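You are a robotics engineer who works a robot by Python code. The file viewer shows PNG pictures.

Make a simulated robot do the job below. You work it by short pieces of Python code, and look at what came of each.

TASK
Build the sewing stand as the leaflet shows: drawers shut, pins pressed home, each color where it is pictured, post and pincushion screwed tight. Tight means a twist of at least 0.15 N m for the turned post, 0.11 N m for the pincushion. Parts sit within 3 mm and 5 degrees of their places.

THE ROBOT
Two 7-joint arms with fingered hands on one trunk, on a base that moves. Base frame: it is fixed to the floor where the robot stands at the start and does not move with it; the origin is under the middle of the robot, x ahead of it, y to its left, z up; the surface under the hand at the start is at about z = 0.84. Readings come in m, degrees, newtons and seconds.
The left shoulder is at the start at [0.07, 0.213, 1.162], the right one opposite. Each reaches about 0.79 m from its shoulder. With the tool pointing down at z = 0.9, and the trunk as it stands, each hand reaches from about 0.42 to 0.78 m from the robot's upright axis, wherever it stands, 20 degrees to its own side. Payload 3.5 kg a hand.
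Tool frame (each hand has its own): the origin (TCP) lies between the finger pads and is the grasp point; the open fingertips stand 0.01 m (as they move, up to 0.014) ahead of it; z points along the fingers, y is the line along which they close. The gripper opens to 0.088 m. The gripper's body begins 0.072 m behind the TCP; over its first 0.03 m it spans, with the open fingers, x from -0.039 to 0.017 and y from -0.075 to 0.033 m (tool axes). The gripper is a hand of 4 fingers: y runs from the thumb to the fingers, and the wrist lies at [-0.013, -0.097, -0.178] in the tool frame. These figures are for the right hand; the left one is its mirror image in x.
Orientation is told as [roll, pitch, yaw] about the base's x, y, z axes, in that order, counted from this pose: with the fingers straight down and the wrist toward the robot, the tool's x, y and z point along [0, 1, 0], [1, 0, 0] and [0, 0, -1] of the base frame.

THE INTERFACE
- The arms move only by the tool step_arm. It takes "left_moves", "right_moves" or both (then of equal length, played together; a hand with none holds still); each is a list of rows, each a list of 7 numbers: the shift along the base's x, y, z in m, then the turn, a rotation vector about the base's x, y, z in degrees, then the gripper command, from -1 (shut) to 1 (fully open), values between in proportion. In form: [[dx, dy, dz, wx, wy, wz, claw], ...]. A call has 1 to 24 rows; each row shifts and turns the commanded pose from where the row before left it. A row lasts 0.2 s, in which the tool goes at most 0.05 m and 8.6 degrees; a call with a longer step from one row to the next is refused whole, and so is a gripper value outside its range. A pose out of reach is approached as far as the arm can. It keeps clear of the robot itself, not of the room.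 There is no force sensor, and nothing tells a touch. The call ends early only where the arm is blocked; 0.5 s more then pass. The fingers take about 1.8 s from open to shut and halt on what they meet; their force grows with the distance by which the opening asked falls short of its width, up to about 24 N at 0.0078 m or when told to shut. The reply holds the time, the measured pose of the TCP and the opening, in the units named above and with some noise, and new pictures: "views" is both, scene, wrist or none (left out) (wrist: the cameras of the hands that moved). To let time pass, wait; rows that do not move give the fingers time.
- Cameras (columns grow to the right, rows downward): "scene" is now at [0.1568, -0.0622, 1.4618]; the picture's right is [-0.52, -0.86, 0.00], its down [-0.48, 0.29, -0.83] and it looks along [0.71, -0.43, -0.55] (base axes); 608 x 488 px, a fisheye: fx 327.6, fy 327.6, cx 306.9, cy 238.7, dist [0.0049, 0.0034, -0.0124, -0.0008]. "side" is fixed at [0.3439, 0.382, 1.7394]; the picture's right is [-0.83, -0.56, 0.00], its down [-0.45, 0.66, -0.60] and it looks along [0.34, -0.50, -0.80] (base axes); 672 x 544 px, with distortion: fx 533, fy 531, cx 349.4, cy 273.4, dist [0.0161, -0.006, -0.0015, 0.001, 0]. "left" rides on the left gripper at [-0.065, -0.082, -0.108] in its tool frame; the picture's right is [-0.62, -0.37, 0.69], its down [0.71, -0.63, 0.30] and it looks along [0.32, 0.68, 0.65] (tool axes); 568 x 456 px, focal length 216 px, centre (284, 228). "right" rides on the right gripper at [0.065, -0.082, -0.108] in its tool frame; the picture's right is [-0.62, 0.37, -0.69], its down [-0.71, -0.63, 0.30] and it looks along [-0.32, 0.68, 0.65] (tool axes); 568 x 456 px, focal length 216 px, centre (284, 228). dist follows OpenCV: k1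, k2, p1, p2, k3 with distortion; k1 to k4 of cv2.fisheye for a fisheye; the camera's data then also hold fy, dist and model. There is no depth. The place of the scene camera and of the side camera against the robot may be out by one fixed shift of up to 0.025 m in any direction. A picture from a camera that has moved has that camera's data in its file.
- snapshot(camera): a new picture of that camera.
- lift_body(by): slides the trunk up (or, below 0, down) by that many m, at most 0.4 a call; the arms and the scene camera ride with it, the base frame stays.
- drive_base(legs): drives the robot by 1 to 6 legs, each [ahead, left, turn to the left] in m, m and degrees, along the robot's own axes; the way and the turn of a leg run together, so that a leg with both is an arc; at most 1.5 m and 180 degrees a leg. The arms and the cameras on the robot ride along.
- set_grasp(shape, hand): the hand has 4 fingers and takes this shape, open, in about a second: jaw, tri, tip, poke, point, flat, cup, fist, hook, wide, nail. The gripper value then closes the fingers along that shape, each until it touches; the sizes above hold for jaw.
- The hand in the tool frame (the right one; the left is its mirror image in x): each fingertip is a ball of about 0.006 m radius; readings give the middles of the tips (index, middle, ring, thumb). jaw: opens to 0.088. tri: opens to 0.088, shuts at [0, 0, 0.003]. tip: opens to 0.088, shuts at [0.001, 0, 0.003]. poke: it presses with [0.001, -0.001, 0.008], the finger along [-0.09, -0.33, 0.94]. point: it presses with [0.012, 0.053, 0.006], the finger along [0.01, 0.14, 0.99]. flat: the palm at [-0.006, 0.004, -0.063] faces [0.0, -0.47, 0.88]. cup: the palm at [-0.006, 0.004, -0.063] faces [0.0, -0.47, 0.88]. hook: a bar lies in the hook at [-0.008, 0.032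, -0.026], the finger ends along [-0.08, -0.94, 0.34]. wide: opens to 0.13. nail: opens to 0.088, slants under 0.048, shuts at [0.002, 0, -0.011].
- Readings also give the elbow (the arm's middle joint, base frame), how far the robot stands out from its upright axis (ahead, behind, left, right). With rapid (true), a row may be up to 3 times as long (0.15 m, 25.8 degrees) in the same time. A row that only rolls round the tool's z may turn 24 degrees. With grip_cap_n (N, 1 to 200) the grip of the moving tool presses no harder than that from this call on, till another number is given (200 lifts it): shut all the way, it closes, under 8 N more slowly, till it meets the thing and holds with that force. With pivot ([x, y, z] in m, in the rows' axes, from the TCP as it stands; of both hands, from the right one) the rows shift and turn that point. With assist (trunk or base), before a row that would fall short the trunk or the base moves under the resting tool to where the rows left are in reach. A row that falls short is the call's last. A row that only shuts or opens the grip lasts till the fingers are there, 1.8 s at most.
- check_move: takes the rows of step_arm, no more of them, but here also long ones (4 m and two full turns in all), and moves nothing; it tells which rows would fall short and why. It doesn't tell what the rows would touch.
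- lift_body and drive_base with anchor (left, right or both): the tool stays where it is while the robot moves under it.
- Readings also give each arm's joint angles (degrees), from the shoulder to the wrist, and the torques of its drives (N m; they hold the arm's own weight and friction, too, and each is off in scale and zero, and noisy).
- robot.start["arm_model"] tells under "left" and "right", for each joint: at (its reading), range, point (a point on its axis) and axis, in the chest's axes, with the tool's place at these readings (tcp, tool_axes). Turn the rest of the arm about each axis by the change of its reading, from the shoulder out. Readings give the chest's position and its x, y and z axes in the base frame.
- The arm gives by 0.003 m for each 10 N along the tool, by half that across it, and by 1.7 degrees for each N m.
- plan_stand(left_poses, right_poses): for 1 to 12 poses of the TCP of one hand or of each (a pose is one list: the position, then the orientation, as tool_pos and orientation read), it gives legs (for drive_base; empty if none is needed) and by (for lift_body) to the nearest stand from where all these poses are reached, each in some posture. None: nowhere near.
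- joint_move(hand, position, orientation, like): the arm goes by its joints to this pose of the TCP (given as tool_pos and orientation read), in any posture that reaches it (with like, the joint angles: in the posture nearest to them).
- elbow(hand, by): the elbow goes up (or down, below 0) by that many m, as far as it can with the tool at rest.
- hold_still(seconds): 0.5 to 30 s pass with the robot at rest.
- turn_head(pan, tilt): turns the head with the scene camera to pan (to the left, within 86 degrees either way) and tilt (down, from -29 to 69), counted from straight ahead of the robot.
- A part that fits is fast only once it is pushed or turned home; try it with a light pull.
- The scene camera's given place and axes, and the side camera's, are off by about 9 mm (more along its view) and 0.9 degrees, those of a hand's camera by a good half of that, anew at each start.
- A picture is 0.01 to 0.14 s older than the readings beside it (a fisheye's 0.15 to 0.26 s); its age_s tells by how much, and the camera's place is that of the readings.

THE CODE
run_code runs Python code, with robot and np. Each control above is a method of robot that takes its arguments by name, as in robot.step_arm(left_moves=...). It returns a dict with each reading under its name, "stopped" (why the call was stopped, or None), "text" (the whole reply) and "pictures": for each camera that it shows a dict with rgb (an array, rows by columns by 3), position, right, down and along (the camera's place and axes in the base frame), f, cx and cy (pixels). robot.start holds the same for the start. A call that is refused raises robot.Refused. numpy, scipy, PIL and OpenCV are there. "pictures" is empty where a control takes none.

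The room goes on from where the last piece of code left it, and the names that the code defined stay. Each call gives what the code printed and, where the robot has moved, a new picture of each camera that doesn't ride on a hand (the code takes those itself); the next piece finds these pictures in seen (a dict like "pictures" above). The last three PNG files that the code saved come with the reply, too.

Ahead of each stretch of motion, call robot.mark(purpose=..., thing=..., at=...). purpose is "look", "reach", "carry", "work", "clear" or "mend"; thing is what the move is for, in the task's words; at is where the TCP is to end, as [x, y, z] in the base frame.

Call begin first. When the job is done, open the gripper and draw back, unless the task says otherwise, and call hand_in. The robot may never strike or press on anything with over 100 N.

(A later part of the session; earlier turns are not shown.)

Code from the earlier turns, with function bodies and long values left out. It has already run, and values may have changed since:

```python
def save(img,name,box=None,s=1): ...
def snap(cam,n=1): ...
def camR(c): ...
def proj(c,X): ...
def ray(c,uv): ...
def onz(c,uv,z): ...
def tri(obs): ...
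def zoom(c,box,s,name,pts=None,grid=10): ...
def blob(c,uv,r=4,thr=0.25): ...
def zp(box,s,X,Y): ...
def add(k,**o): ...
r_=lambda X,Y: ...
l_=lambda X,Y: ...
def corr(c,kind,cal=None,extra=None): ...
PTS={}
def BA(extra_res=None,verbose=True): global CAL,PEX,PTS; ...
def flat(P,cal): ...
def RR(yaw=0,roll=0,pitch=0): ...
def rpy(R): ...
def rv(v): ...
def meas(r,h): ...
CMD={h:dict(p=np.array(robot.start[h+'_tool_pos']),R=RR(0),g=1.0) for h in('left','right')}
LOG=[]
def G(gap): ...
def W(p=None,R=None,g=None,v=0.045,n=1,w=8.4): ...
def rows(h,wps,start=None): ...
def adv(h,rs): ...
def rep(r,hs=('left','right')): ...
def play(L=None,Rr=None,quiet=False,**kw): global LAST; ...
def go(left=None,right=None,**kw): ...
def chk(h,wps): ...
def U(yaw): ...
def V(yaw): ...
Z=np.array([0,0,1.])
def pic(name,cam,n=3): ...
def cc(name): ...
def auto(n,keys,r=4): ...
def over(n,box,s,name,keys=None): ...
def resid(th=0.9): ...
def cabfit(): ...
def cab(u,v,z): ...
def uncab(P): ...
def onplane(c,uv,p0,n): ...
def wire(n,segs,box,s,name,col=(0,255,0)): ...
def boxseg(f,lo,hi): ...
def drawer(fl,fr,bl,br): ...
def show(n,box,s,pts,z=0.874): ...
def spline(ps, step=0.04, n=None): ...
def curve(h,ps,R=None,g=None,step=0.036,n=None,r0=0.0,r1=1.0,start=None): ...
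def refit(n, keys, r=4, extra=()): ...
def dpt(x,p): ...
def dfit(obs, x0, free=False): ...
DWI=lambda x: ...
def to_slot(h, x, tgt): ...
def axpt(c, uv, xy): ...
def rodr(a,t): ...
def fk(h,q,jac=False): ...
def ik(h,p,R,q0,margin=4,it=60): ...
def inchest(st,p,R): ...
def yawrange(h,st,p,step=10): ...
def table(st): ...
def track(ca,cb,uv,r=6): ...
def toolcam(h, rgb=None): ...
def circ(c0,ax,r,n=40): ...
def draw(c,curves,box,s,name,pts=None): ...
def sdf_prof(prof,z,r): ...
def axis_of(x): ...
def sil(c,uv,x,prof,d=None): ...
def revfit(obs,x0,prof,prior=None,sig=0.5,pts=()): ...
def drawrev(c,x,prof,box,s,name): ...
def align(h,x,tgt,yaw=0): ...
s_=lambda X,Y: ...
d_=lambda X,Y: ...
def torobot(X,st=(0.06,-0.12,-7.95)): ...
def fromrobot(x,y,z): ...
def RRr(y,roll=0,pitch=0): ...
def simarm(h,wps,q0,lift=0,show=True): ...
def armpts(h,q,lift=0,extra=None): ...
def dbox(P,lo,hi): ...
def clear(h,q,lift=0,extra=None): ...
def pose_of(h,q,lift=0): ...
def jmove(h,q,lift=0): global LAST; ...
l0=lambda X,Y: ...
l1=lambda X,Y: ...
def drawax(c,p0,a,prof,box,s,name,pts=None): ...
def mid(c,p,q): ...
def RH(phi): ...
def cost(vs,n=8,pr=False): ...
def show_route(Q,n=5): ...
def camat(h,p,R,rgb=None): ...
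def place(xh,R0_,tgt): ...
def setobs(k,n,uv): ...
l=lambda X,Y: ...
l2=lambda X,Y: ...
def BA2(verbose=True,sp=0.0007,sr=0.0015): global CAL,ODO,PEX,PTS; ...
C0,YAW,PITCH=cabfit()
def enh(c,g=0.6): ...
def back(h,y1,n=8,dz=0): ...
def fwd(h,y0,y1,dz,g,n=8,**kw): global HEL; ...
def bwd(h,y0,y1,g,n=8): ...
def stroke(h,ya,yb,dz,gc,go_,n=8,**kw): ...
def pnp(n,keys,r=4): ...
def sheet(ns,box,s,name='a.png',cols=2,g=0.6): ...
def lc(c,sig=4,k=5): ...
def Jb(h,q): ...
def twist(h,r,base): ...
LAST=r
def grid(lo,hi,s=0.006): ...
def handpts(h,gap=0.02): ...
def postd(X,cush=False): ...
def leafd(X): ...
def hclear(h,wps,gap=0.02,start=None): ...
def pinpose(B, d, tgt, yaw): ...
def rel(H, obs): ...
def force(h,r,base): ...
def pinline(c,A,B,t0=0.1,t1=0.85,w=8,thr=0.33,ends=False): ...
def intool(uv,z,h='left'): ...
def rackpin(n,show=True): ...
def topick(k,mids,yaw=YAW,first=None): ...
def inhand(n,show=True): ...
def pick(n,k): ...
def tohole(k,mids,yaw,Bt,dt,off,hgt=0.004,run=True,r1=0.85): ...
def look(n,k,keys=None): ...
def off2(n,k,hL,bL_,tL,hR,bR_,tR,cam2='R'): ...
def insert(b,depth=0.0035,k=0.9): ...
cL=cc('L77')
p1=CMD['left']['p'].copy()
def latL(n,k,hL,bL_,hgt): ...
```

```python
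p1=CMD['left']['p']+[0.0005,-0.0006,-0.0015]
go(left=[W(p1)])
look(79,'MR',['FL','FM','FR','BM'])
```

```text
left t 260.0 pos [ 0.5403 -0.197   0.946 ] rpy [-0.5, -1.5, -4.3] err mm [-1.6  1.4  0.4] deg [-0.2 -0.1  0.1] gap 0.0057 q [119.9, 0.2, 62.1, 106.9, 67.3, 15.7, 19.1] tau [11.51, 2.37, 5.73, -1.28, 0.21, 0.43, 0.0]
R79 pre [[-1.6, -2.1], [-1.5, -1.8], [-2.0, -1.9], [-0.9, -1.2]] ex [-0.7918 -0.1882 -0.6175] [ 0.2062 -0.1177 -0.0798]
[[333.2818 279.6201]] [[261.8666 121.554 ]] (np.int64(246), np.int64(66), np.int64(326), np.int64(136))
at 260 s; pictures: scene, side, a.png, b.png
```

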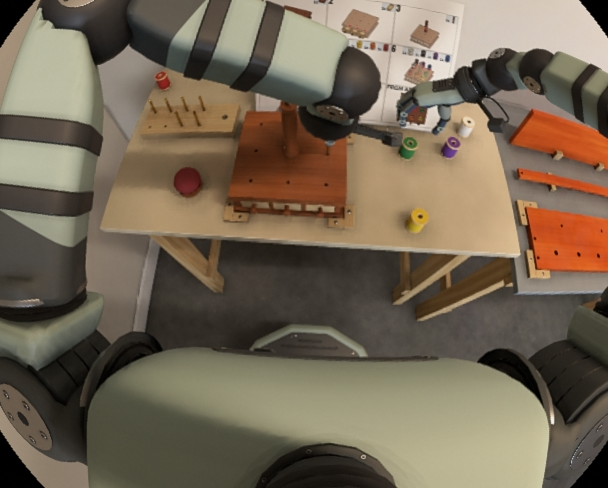

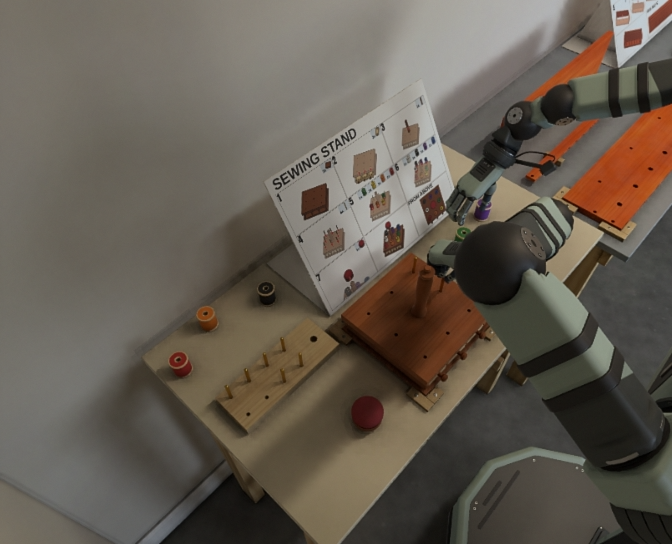

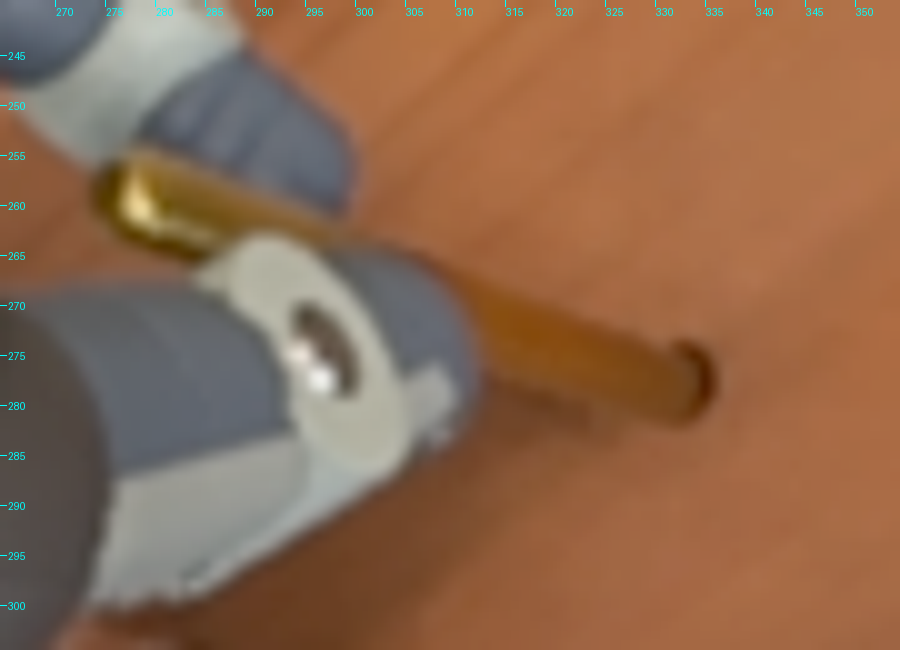

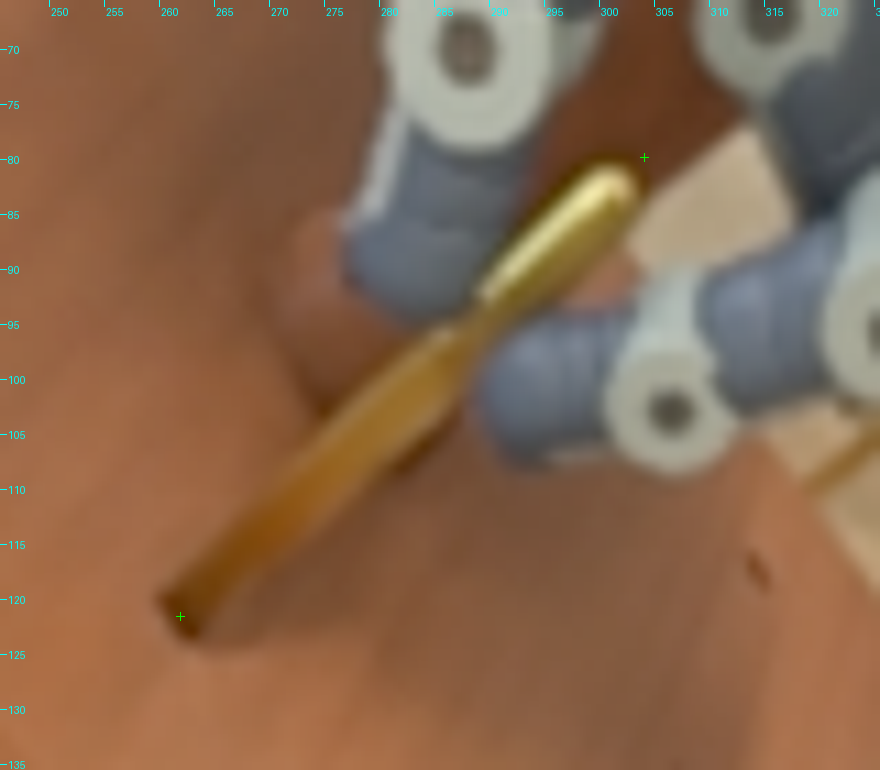

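```python
p1=CMD['left']['p'].copy(); tau=np.array(LAST['left_joint torques'])
go(left=[W(p1+[0.0005,-0.0008,0]),W(p1+[0.0007,-0.001,-0.0015]),W(p1+[0.0008,-0.0012,-0.003]),W(p1+[0.0008,-0.0012,-0.005])]); force('left',LAST,tau)
look(80,'MR',['FL','FM','FR','BM'])
```

```text
left t 261.3 pos [ 0.5421 -0.1998  0.9417] rpy [-0.5, -1.5, -4.3] err mm [-0.6 -0.2  1.1] deg [-0.2 -0.1  0.1] gap 0.0042 q [119.4, -0.4, 61.6, 106.2, 66.9, 16.1, 18.9] tau [10.5, 2.42, 4.98, -0.89, 0.18, 0.09, -0.11]
F [-0.3  0.6 -2.6] res [-0.3 -0.5  0.2  0.4  0.6 -0.1  1.7]
R80 pre [[-1.7, -2.1], [-1.6, -1.8], [-2.0, -1.8], [-0.9, -1.3]] ex [-0.7831 -0.1818 -0.4886] [ 0.2223 -0.1101 -0.1039]
[[330.6489 280.0974]] [[261.9848 121.7006]] (np.int64(246), np.int64(66), np.int64(326), np.int64(136))
at 261 s; pictures: scene, side, a.png, b.png
```

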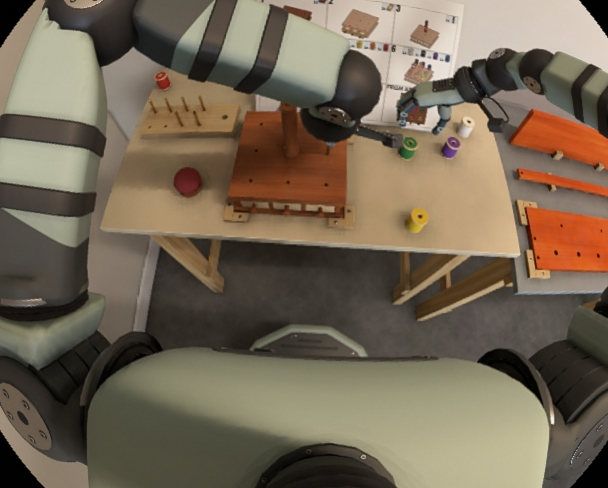

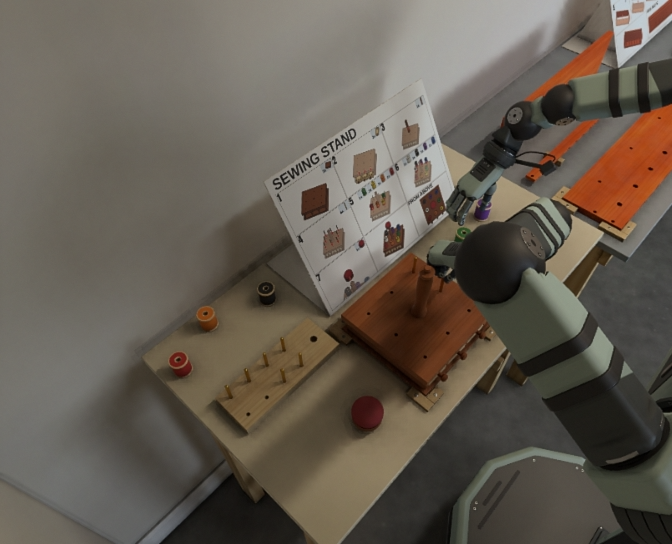

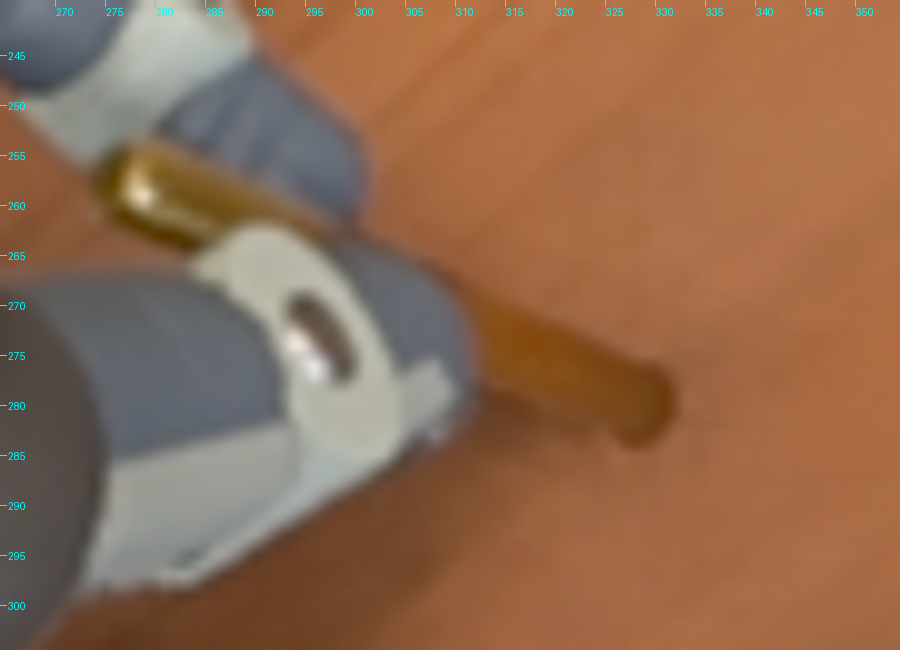

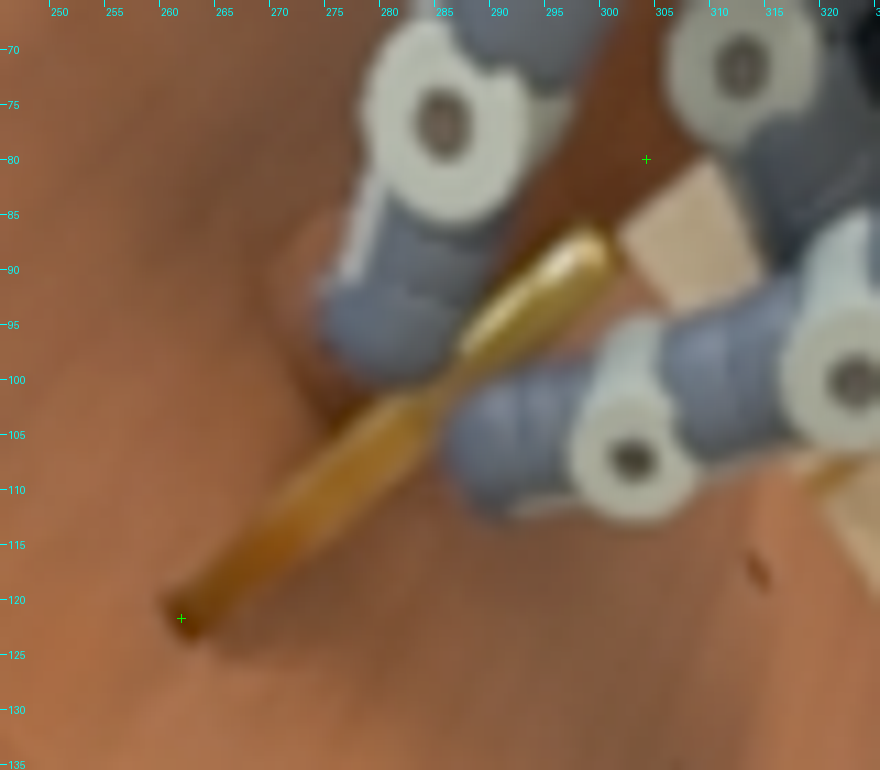

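```python
def top2(n,k,hL,tL,hR,tR,cam2='R'):
    t,e=rel(PTS[k],[(cc('L%d'%n),tL,hL),(cc(cam2+'%d'%n),tR,hR)]); print('top',np.round(t*1000,1),e,'len',round(np.linalg.norm(t)*1000,1),'tilt',np.round(np.degrees(t[:2]/t[2]),1)); return t
t=top2(80,'MR',(328.6,280.2),(277.7,258.3),(262.0,121.7),(299.0,88.4))
```

```text
top [ 1.4 -3.3 56.6] [array([0.2, 0.2]), array([0.2, 0. ])] len 56.7 tilt [ 1.4 -3.3]
at 261 s; pictures: none, as the robot has not moved
```

```python
p1=CMD['left']['p']+[-0.0007,0.0018,-0.0015]
robot.mark(purpose='carry',thing='pin',at=[float(v) for v in p1]); go(left=[W(p1,n=2)])
wl,pg=topick('tf2',[cab(.005,-.074,.085),cab(.06,-.06,.115),cab(.098,.01,.11),cab(.10,.13,.085)]); print(len(wl)); hclear('left',wl,0.019)
robot.mark(purpose='reach',thing='pin',at=[float(v) for v in pg]); go(left=wl); DONE=['BR','MR']
pic('L81','left',3); M,T,Bs=rackpin('L81')
def pinsview(n,name='b.png'):
    pic('R%d'%n,'right',4); refit('R%d'%n,[q for q in('FL','FM','FR','BM','BL') if q not in DONE] or ['BL']); c=cc('R%d'%n)
    zoom(enh(c,.8),(200,0,360,175),5.5,name,proj(c,[PTS[q]+z*Z for q in DONE for z in(0,.056)]))
pinsview(81)
```

```text
left t 262.2 pos [ 0.5409 -0.198   0.9409] rpy [-0.5, -1.6, -4.3] err mm [-1.1 -0.2  1.8] deg [-0.2 -0.2  0.1] gap 0.0028 q [119.3, -0.1, 61.5, 106.6, 66.8, 16.5, 19.1] tau [10.82, 2.82, 5.03, -0.2, 0.2, -0.03, -0.04]
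18
post [ 12  12  21  21  21  17  28  33  48  43  57  88 120 143 154 157 157 157] leaflet min 83
left t 267.8 pos [0.6821 0.1046 0.8949] rpy [-0.2, 0.3, -8.6] err mm [-0.2 -0.8  1.9] deg [-0.2  0.3 -0.2] gap 0.0174 q [116.4, 48.3, 40.7, 93.6, 32.7, 9.6, -47.3] tau [12.58, -3.04, 6.87, -0.52, -0.62, 0.2, -0.03]
L81 top [279.7 260. ] base [320.2 271.2] w 8.0 T [ -0.4   0.9 -10.6] B [-0.2  1.6 32.7] at tips [-0.3  1.2]
R81 pre [[-1.2, -1.7], [-1.4, -1.7], [-1.6, -1.5], [-0.8, -1.3], [-0.5, -1.2]] ex [-0.7553 -0.2317 -0.4544] [ 0.1826 -0.0504 -0.0818]
at 268 s; pictures: scene, side, a.png, b.png
```

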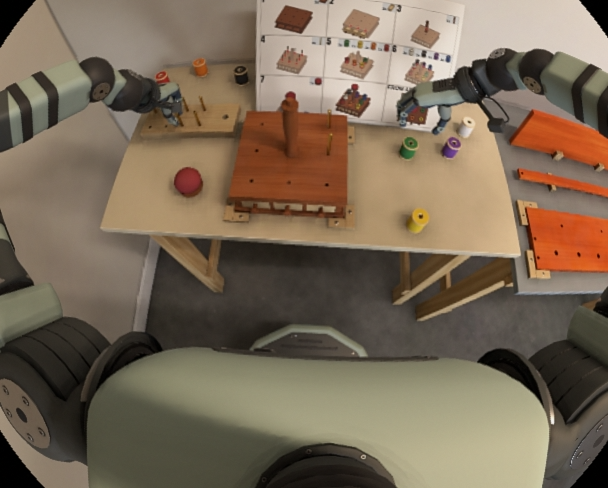

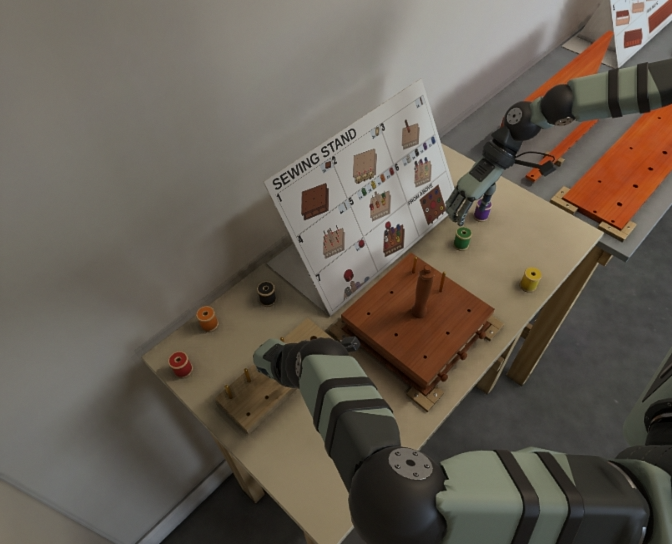

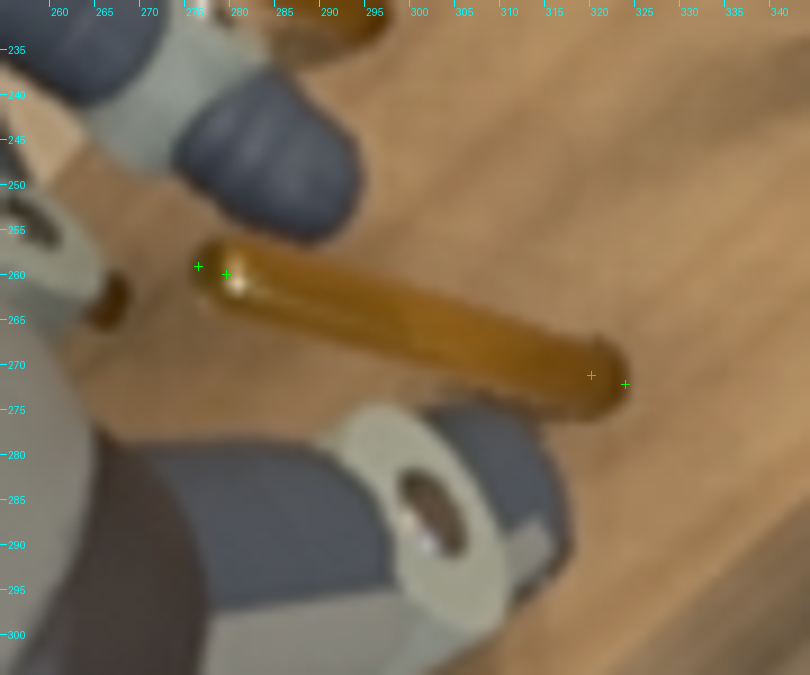

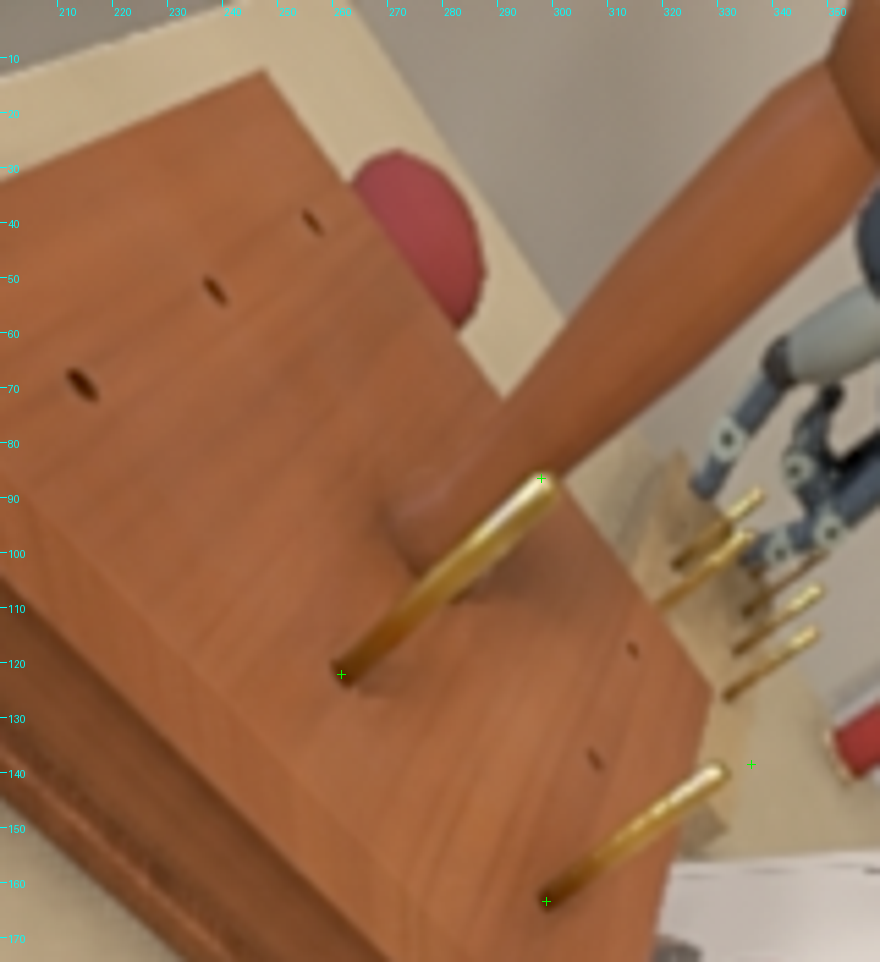

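```python
Bt,bot=pick(82,'FR')
assert LAST['left_finger_gap']>0.002 and abs(bot[0]-332)<4 and abs(bot[1]-277)<4
Bt=intool(bot+[1.2,0.35],0.047); dt=(Bt-np.array([-.0004,-.0003,.003]))/0.044; print(Bt,dt)
wl=tohole('FR',[cab(.03,.165,.09),cab(-.07,.065,.085),cab(-.085,-.015,.078)],YAW,Bt,dt,np.array([-.0003,.002,-.001]),hgt=0.003)
look(83,'FR',['FL','FM','BM','BL'])
```

```text
left t 270.1 pos [0.683  0.1069 0.9639] rpy [-0.2, 0.3, -8.5] err mm [0.7 1.5 0.9] deg [-0.2  0.3 -0.1] gap 0.0042 q [125.6, 49.3, 43.2, 95.0, 41.9, 4.2, -46.3] tau [11.55, -3.85, 7.21, -1.08, -0.71, 0.2, -0.04]
[[-0.0017, 0.0061, 0.0028], [0.0065, -0.0019, -0.0496], [0.021, -0.0045, -0.0553], [-0.0004, -0.008, 0.0021]]
L82 bottom px [331.2 278.4] tool [ 1.4 -1.2 47. ] w 5.3
[ 0.0007 -0.0021  0.047 ] [ 0.0244 -0.0411  1.    ]
14 [ 0.4758 -0.187   0.9491]
post [141 122 104  89  86  76  50  30  27  28  21  19  19  19] leaflet min 200
left t 273.7 pos [ 0.4744 -0.1896  0.9491] rpy [-1.4, -2.1, -8.5] err mm [-1.4 -2.6 -0. ] deg [ 0.   0.3 -0.1] gap 0.0036 q [128.1, -3.4, 61.0, 123.7, 64.7, 17.6, 33.9] tau [9.57, 3.86, 4.69, -0.43, 0.32, 0.27, -0.09]
R83 pre [[2.2, -4.1], [-1.2, -1.7], [-0.3, -1.1], [-0.0, -0.6]] ex [-0.2425 -0.1926 -0.5434] [ 0.1793 -0.041   0.0464]
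[[332.6785 279.6686]] [[214.135   69.4152]] (np.int64(199), np.int64(14), np.int64(279), np.int64(84))
at 274 s; pictures: scene, side, a.png, b.png
```

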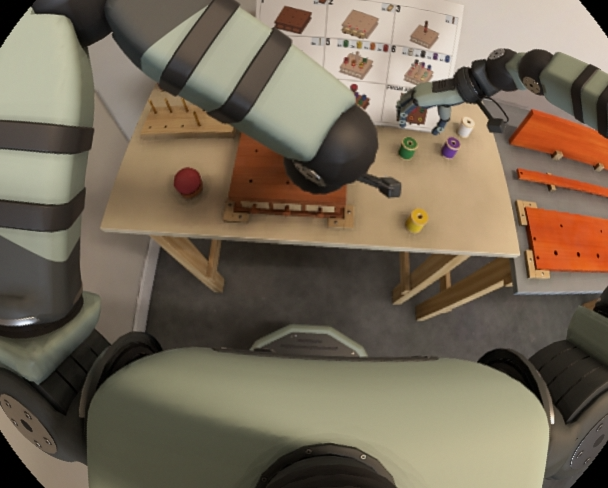

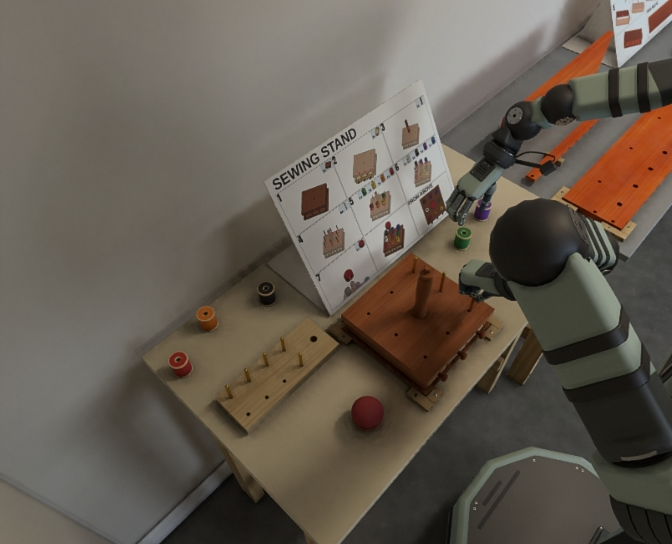

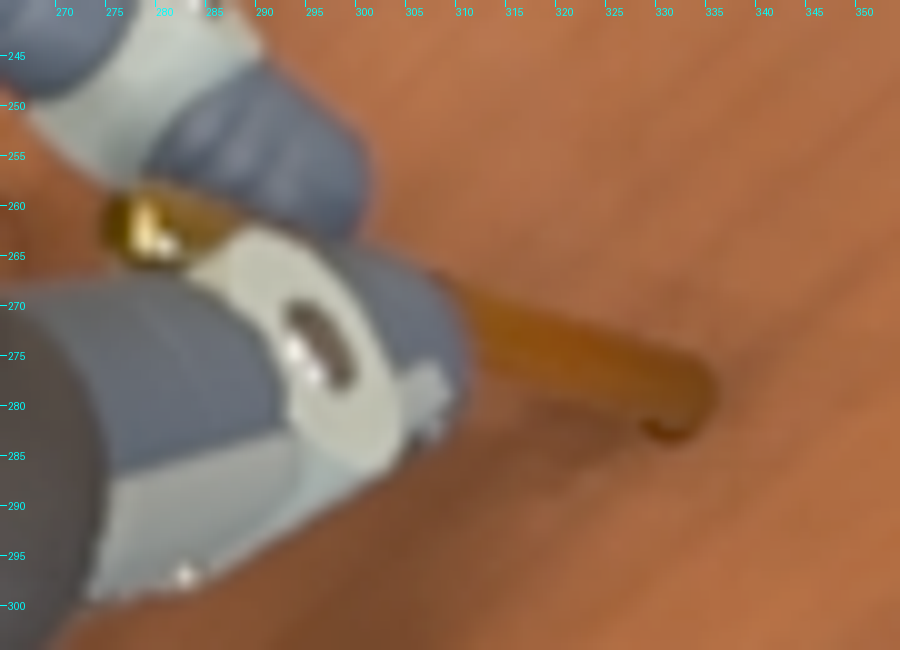

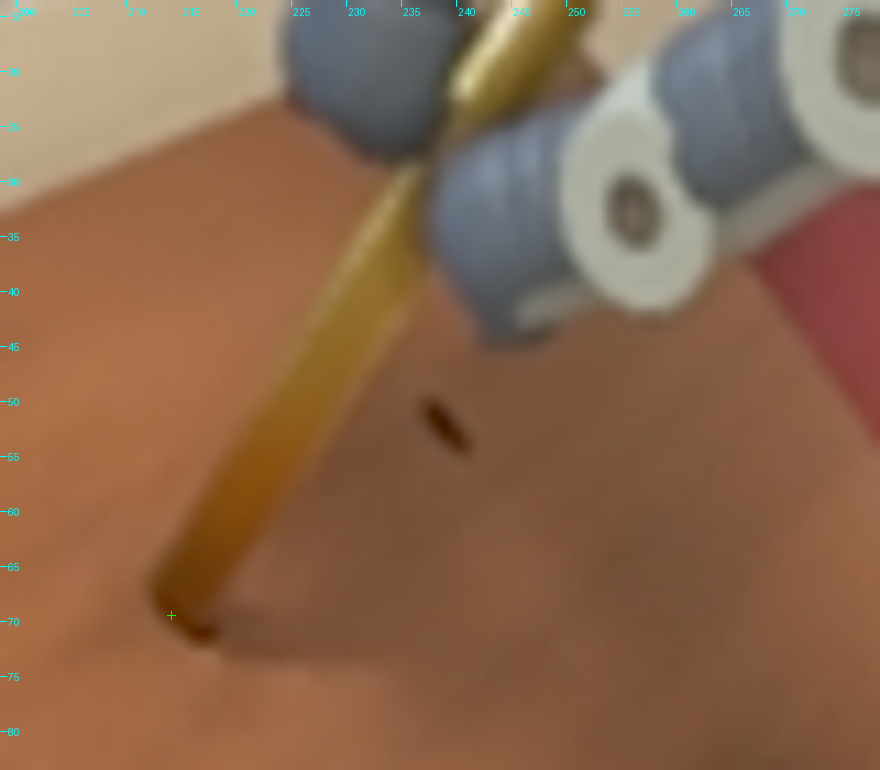

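```python
cL=cc('L83'); cR=cc('R83')
for hR in((214.5,69.5),(215.0,69.4)):
    b,e=rel(PTS['FR'],[(cL,(333.2,278.4),(331.7,279.8)),(cR,(214.8,67.4),hR)]); print(b*1000,e)
for hg in(0.001,0.002): print(latL(83,'FR',(331.7,279.8),(333.2,278.4),hg))
zoom(enh(cL,.6),(320,268,345,290),36,'a.png',grid=1)
sheet(['R81','R83'],(205,58,225,78),22,'b.png')
```

```text
[-1.1215 -2.1062  2.656 ] [array([-0.8, -0.3]), array([-0.6, -0. ])]
[-1.2384 -2.1554  2.4052] [array([-0.5, -0.2]), array([-0.4, -0. ])]
[-0.8 -2.   1. ]
[-1.4 -2.2  2. ]
at 274 s; pictures: a.png, b.png
```

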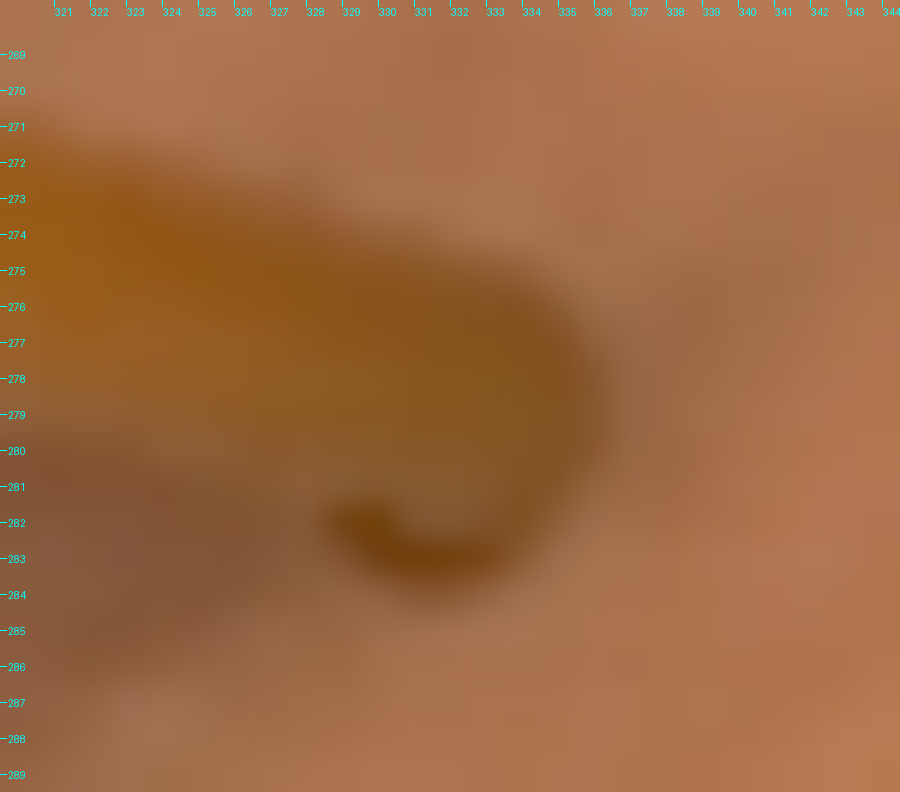

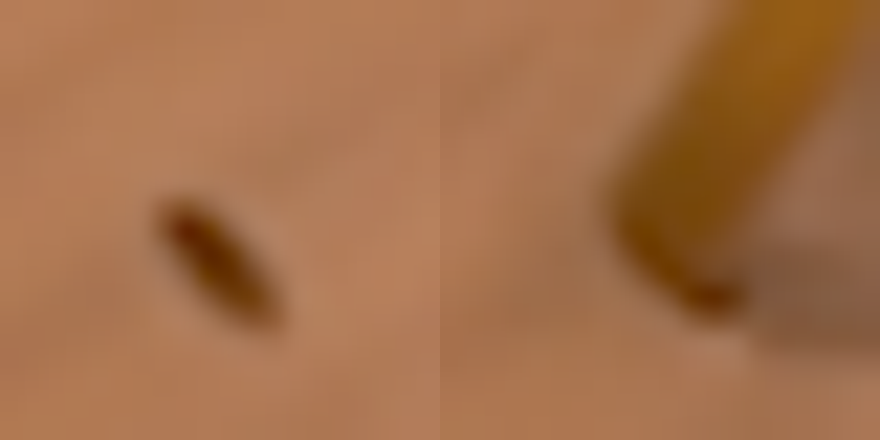

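```python
def look(n,k,keys=None):
    pic('L%d'%n,'left',4); pic('R%d'%n,'right',4)
    if keys: refit('R%d'%n,keys)
    cL=cc('L%d'%n); cR=cc('R%d'%n); H=PTS[k]
    zoom(enh(cL,.6),(315,264,347,292),26,'a.png',grid=2)
    u=proj(cR,H)[0].astype(int); box=(u[0]-10,max(0,u[1]-20),u[0]+22,u[1]+8)
    zoom(enh(cR,.6),box,26,'b.png',proj(cR,[H]),grid=2); print(proj(cL,H),proj(cR,H))
go(left=[W(CMD['left']['p']+[0.0013,0.0021,-0.0008],n=2)])
look(84,'FR',['FM','BM','BL'])
```

```text
left t 274.3 pos [ 0.4756 -0.184   0.9491] rpy [-1.4, -2.1, -8.5] err mm [-1.5  0.9  0.8] deg [ 0.   0.3 -0.1] gap 0.0036 q [128.2, -2.7, 60.8, 124.2, 64.5, 17.8, 33.5] tau [10.17, 3.81, 4.69, -0.68, 0.36, 0.35, -0.1]
R84 pre [[-1.3, -1.6], [-0.4, -1.0], [0.3, -0.4]] ex [-0.3732 -0.2326 -0.9092] [ 0.0964 -0.0394 -0.021 ]
[[338.1168 278.5719]] [[214.4193  69.1387]]
at 274 s; pictures: scene, side, a.png, b.png
```

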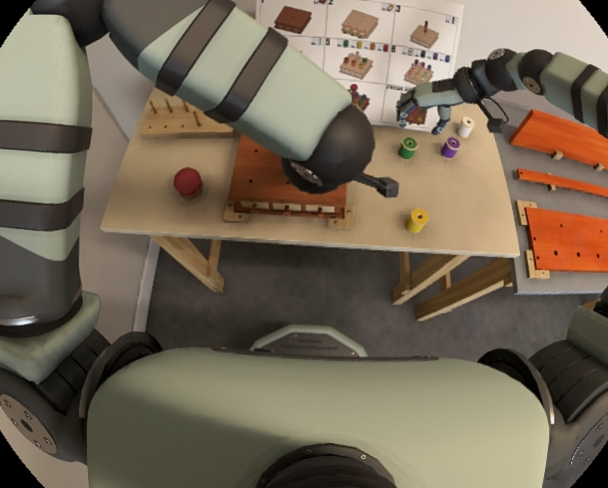

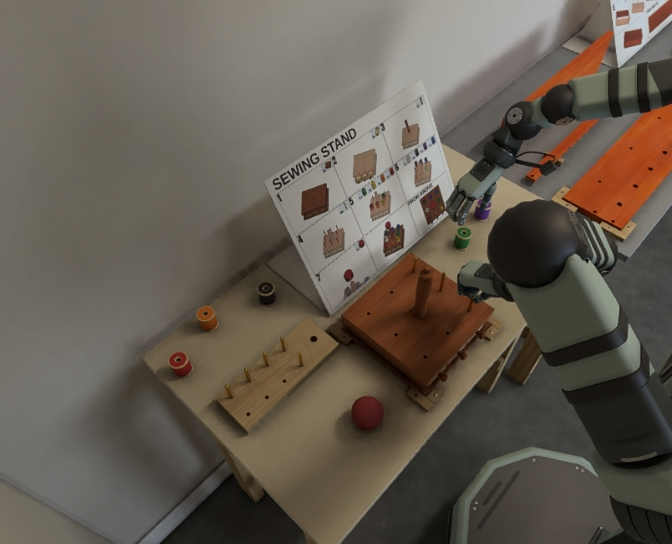

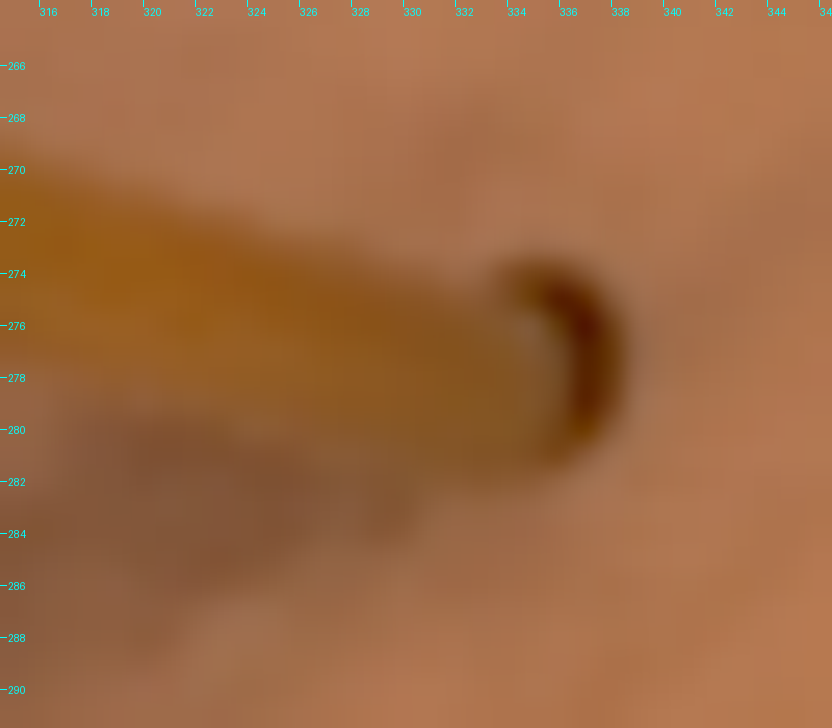

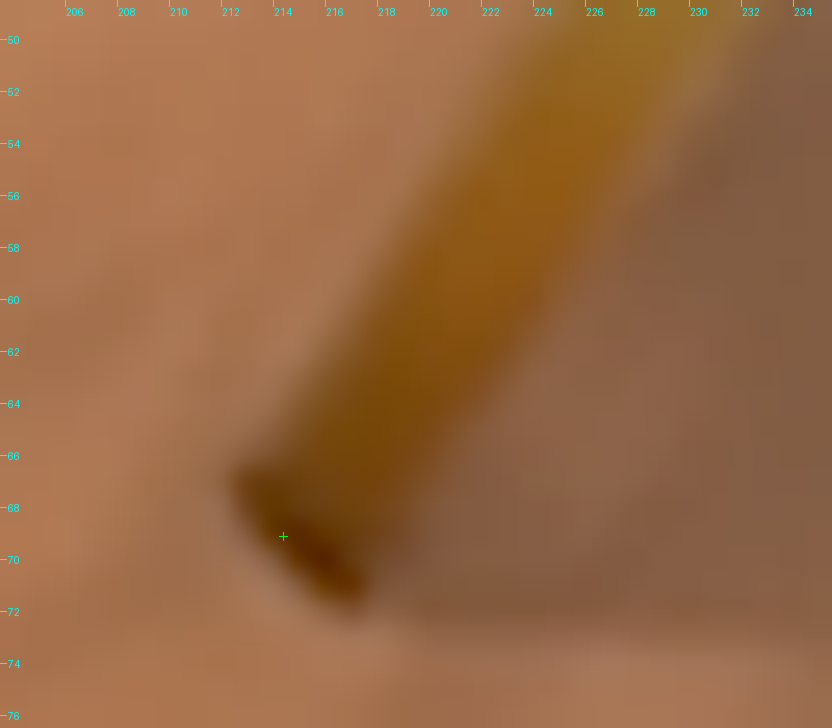

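```python
cL=cc('L84'); cR=cc('R84')
b,e=rel(PTS['FR'],[(cL,(333.2,278.4),(335.2,277.4)),(cR,(216.2,67.8),(215.0,69.2))]); print(b*1000,e)
for hg in(0.001,0.002): print(latL(84,'FR',(335.2,277.4),(333.2,278.4),hg))
```

```text
[0.1454 1.4536 1.1395] [array([-0.1, -0. ]), array([-0.1,  0. ])]
[0.2 1.5 1. ]
[-0.4  1.2  2. ]
at 274 s; pictures: none, as the robot has not moved
```

```python
def slidein(b,depth=0.004,k=(0.5,0.8,1.0,0.9,0.8),zs=None):
    p1=CMD['left']['p'].copy(); tau=np.array(LAST['left_joint torques']); e=np.r_[b[:2],0]
    zs=zs or [b[2]*0.7,b[2]+0.0008,b[2]+0.0016,b[2]+0.0028,b[2]+depth]
    go(left=[W(p1-f*e-z*Z) for f,z in zip(k,zs)]); print(LAST['left_fingertips']); force('left',LAST,tau)
def look2(n,k):
    pic('L%d'%n,'left',4); pic('R%d'%n,'right',4); cR=cc('R%d'%n)
    zoom(enh(cc('L%d'%n),.7),(265,240,355,305),10,'a.png',grid=5)
    u=proj(cR,PTS[k])[0].astype(int); box=(u[0]-15,max(0,u[1]-65),u[0]+65,u[1]+15)
    zoom(enh(cR,.7),box,10,'b.png',grid=5)
slidein(b); look2(85,'FR')
```

```text
left t 275.8 pos [ 0.4771 -0.1865  0.9428] rpy [-1.4, -2.1, -8.5] err mm [ 0.1 -0.4 -0.4] deg [ 0.   0.3 -0.1] gap 0.0031 q [127.4, -3.1, 60.1, 123.8, 64.2, 18.6, 33.6] tau [10.34, 3.03, 5.11, -0.64, 0.53, 0.29, -0.01]
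[[-0.0009, 0.0043, 0.0033], [0.0075, -0.0035, -0.047], [0.0211, -0.005, -0.0508], [0.0002, -0.0073, 0.002]]
F [-0.8  0.5  1.6] res [ 0.4  1.8 -0.5  0.1 -0.9  0.6 -2.4]
at 276 s; pictures: scene, side, a.png, b.png
```

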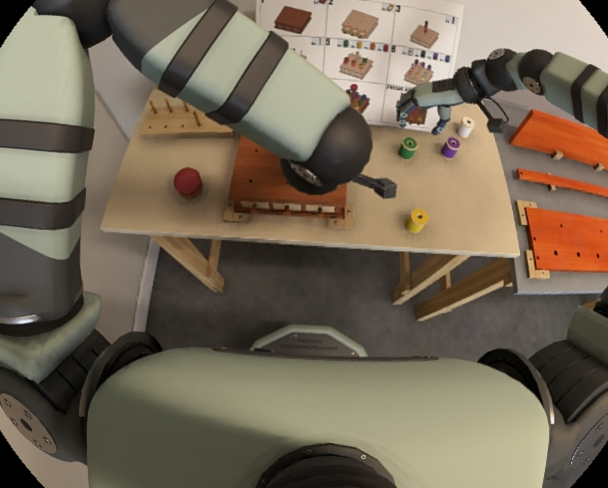

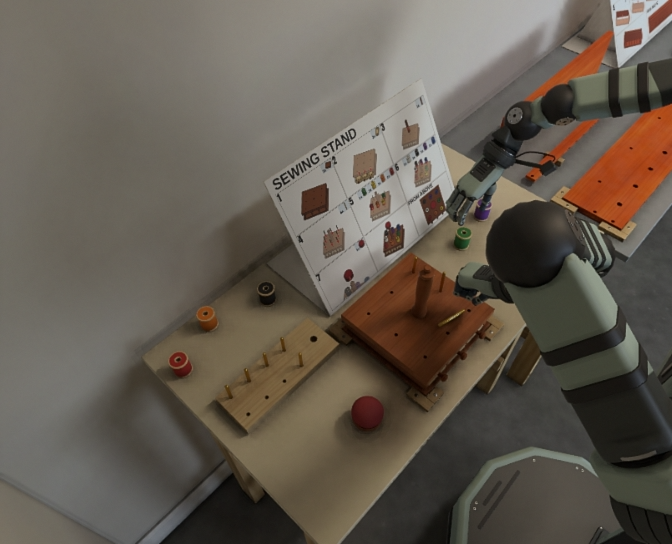

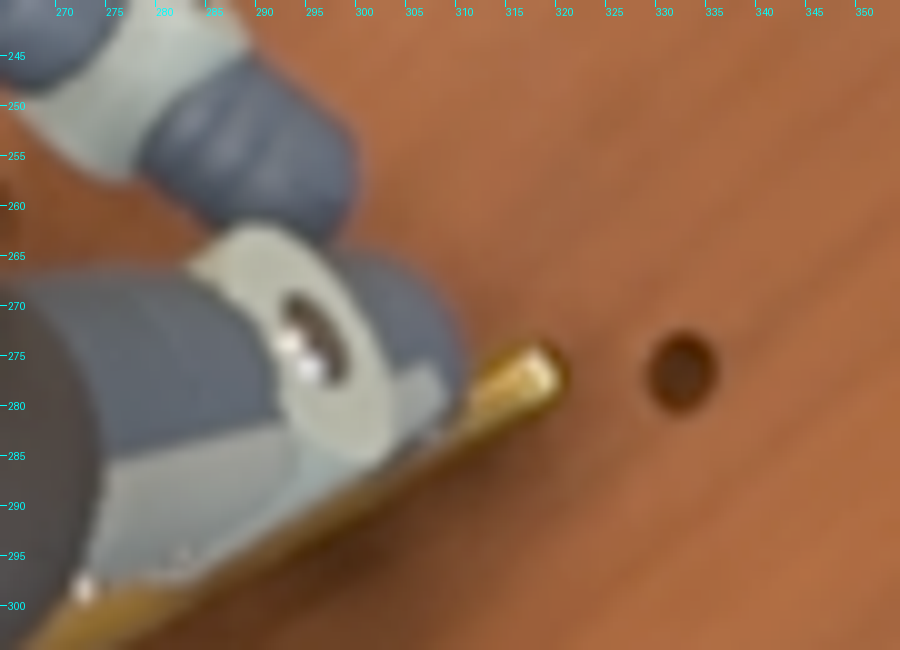

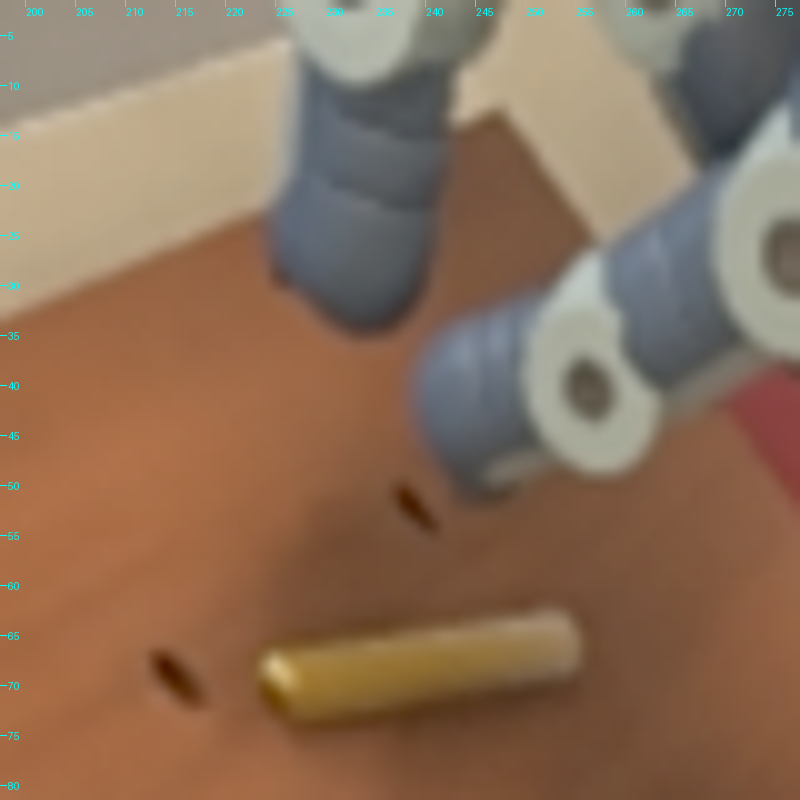

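```python
pic('R86','right',8); pic('L86','left',8); pic('D86','side',8)
refit('R86',['FR','FM','BM','BL','FL'])
zoom(enh(cc('R86'),.8),(205,45,265,85),15,'a.png',grid=5); zoom(enh(cc('L86'),.8),(220,250,345,335),7.5,'b.png',grid=5); zoom(enh(cc('D86'),.8),(405,262,495,342),10,'c.png',grid=5)
```

```text
R86 pre [[-1.6, -1.4], [-1.5, -1.5], [-0.3, -1.0], [-0.2, -1.0], [-1.6, -1.5]] ex [-0.4936 -0.1317 -1.1193] [ 0.1084 -0.0273 -0.1607]
at 276 s; pictures: a.png, b.png, c.png
```

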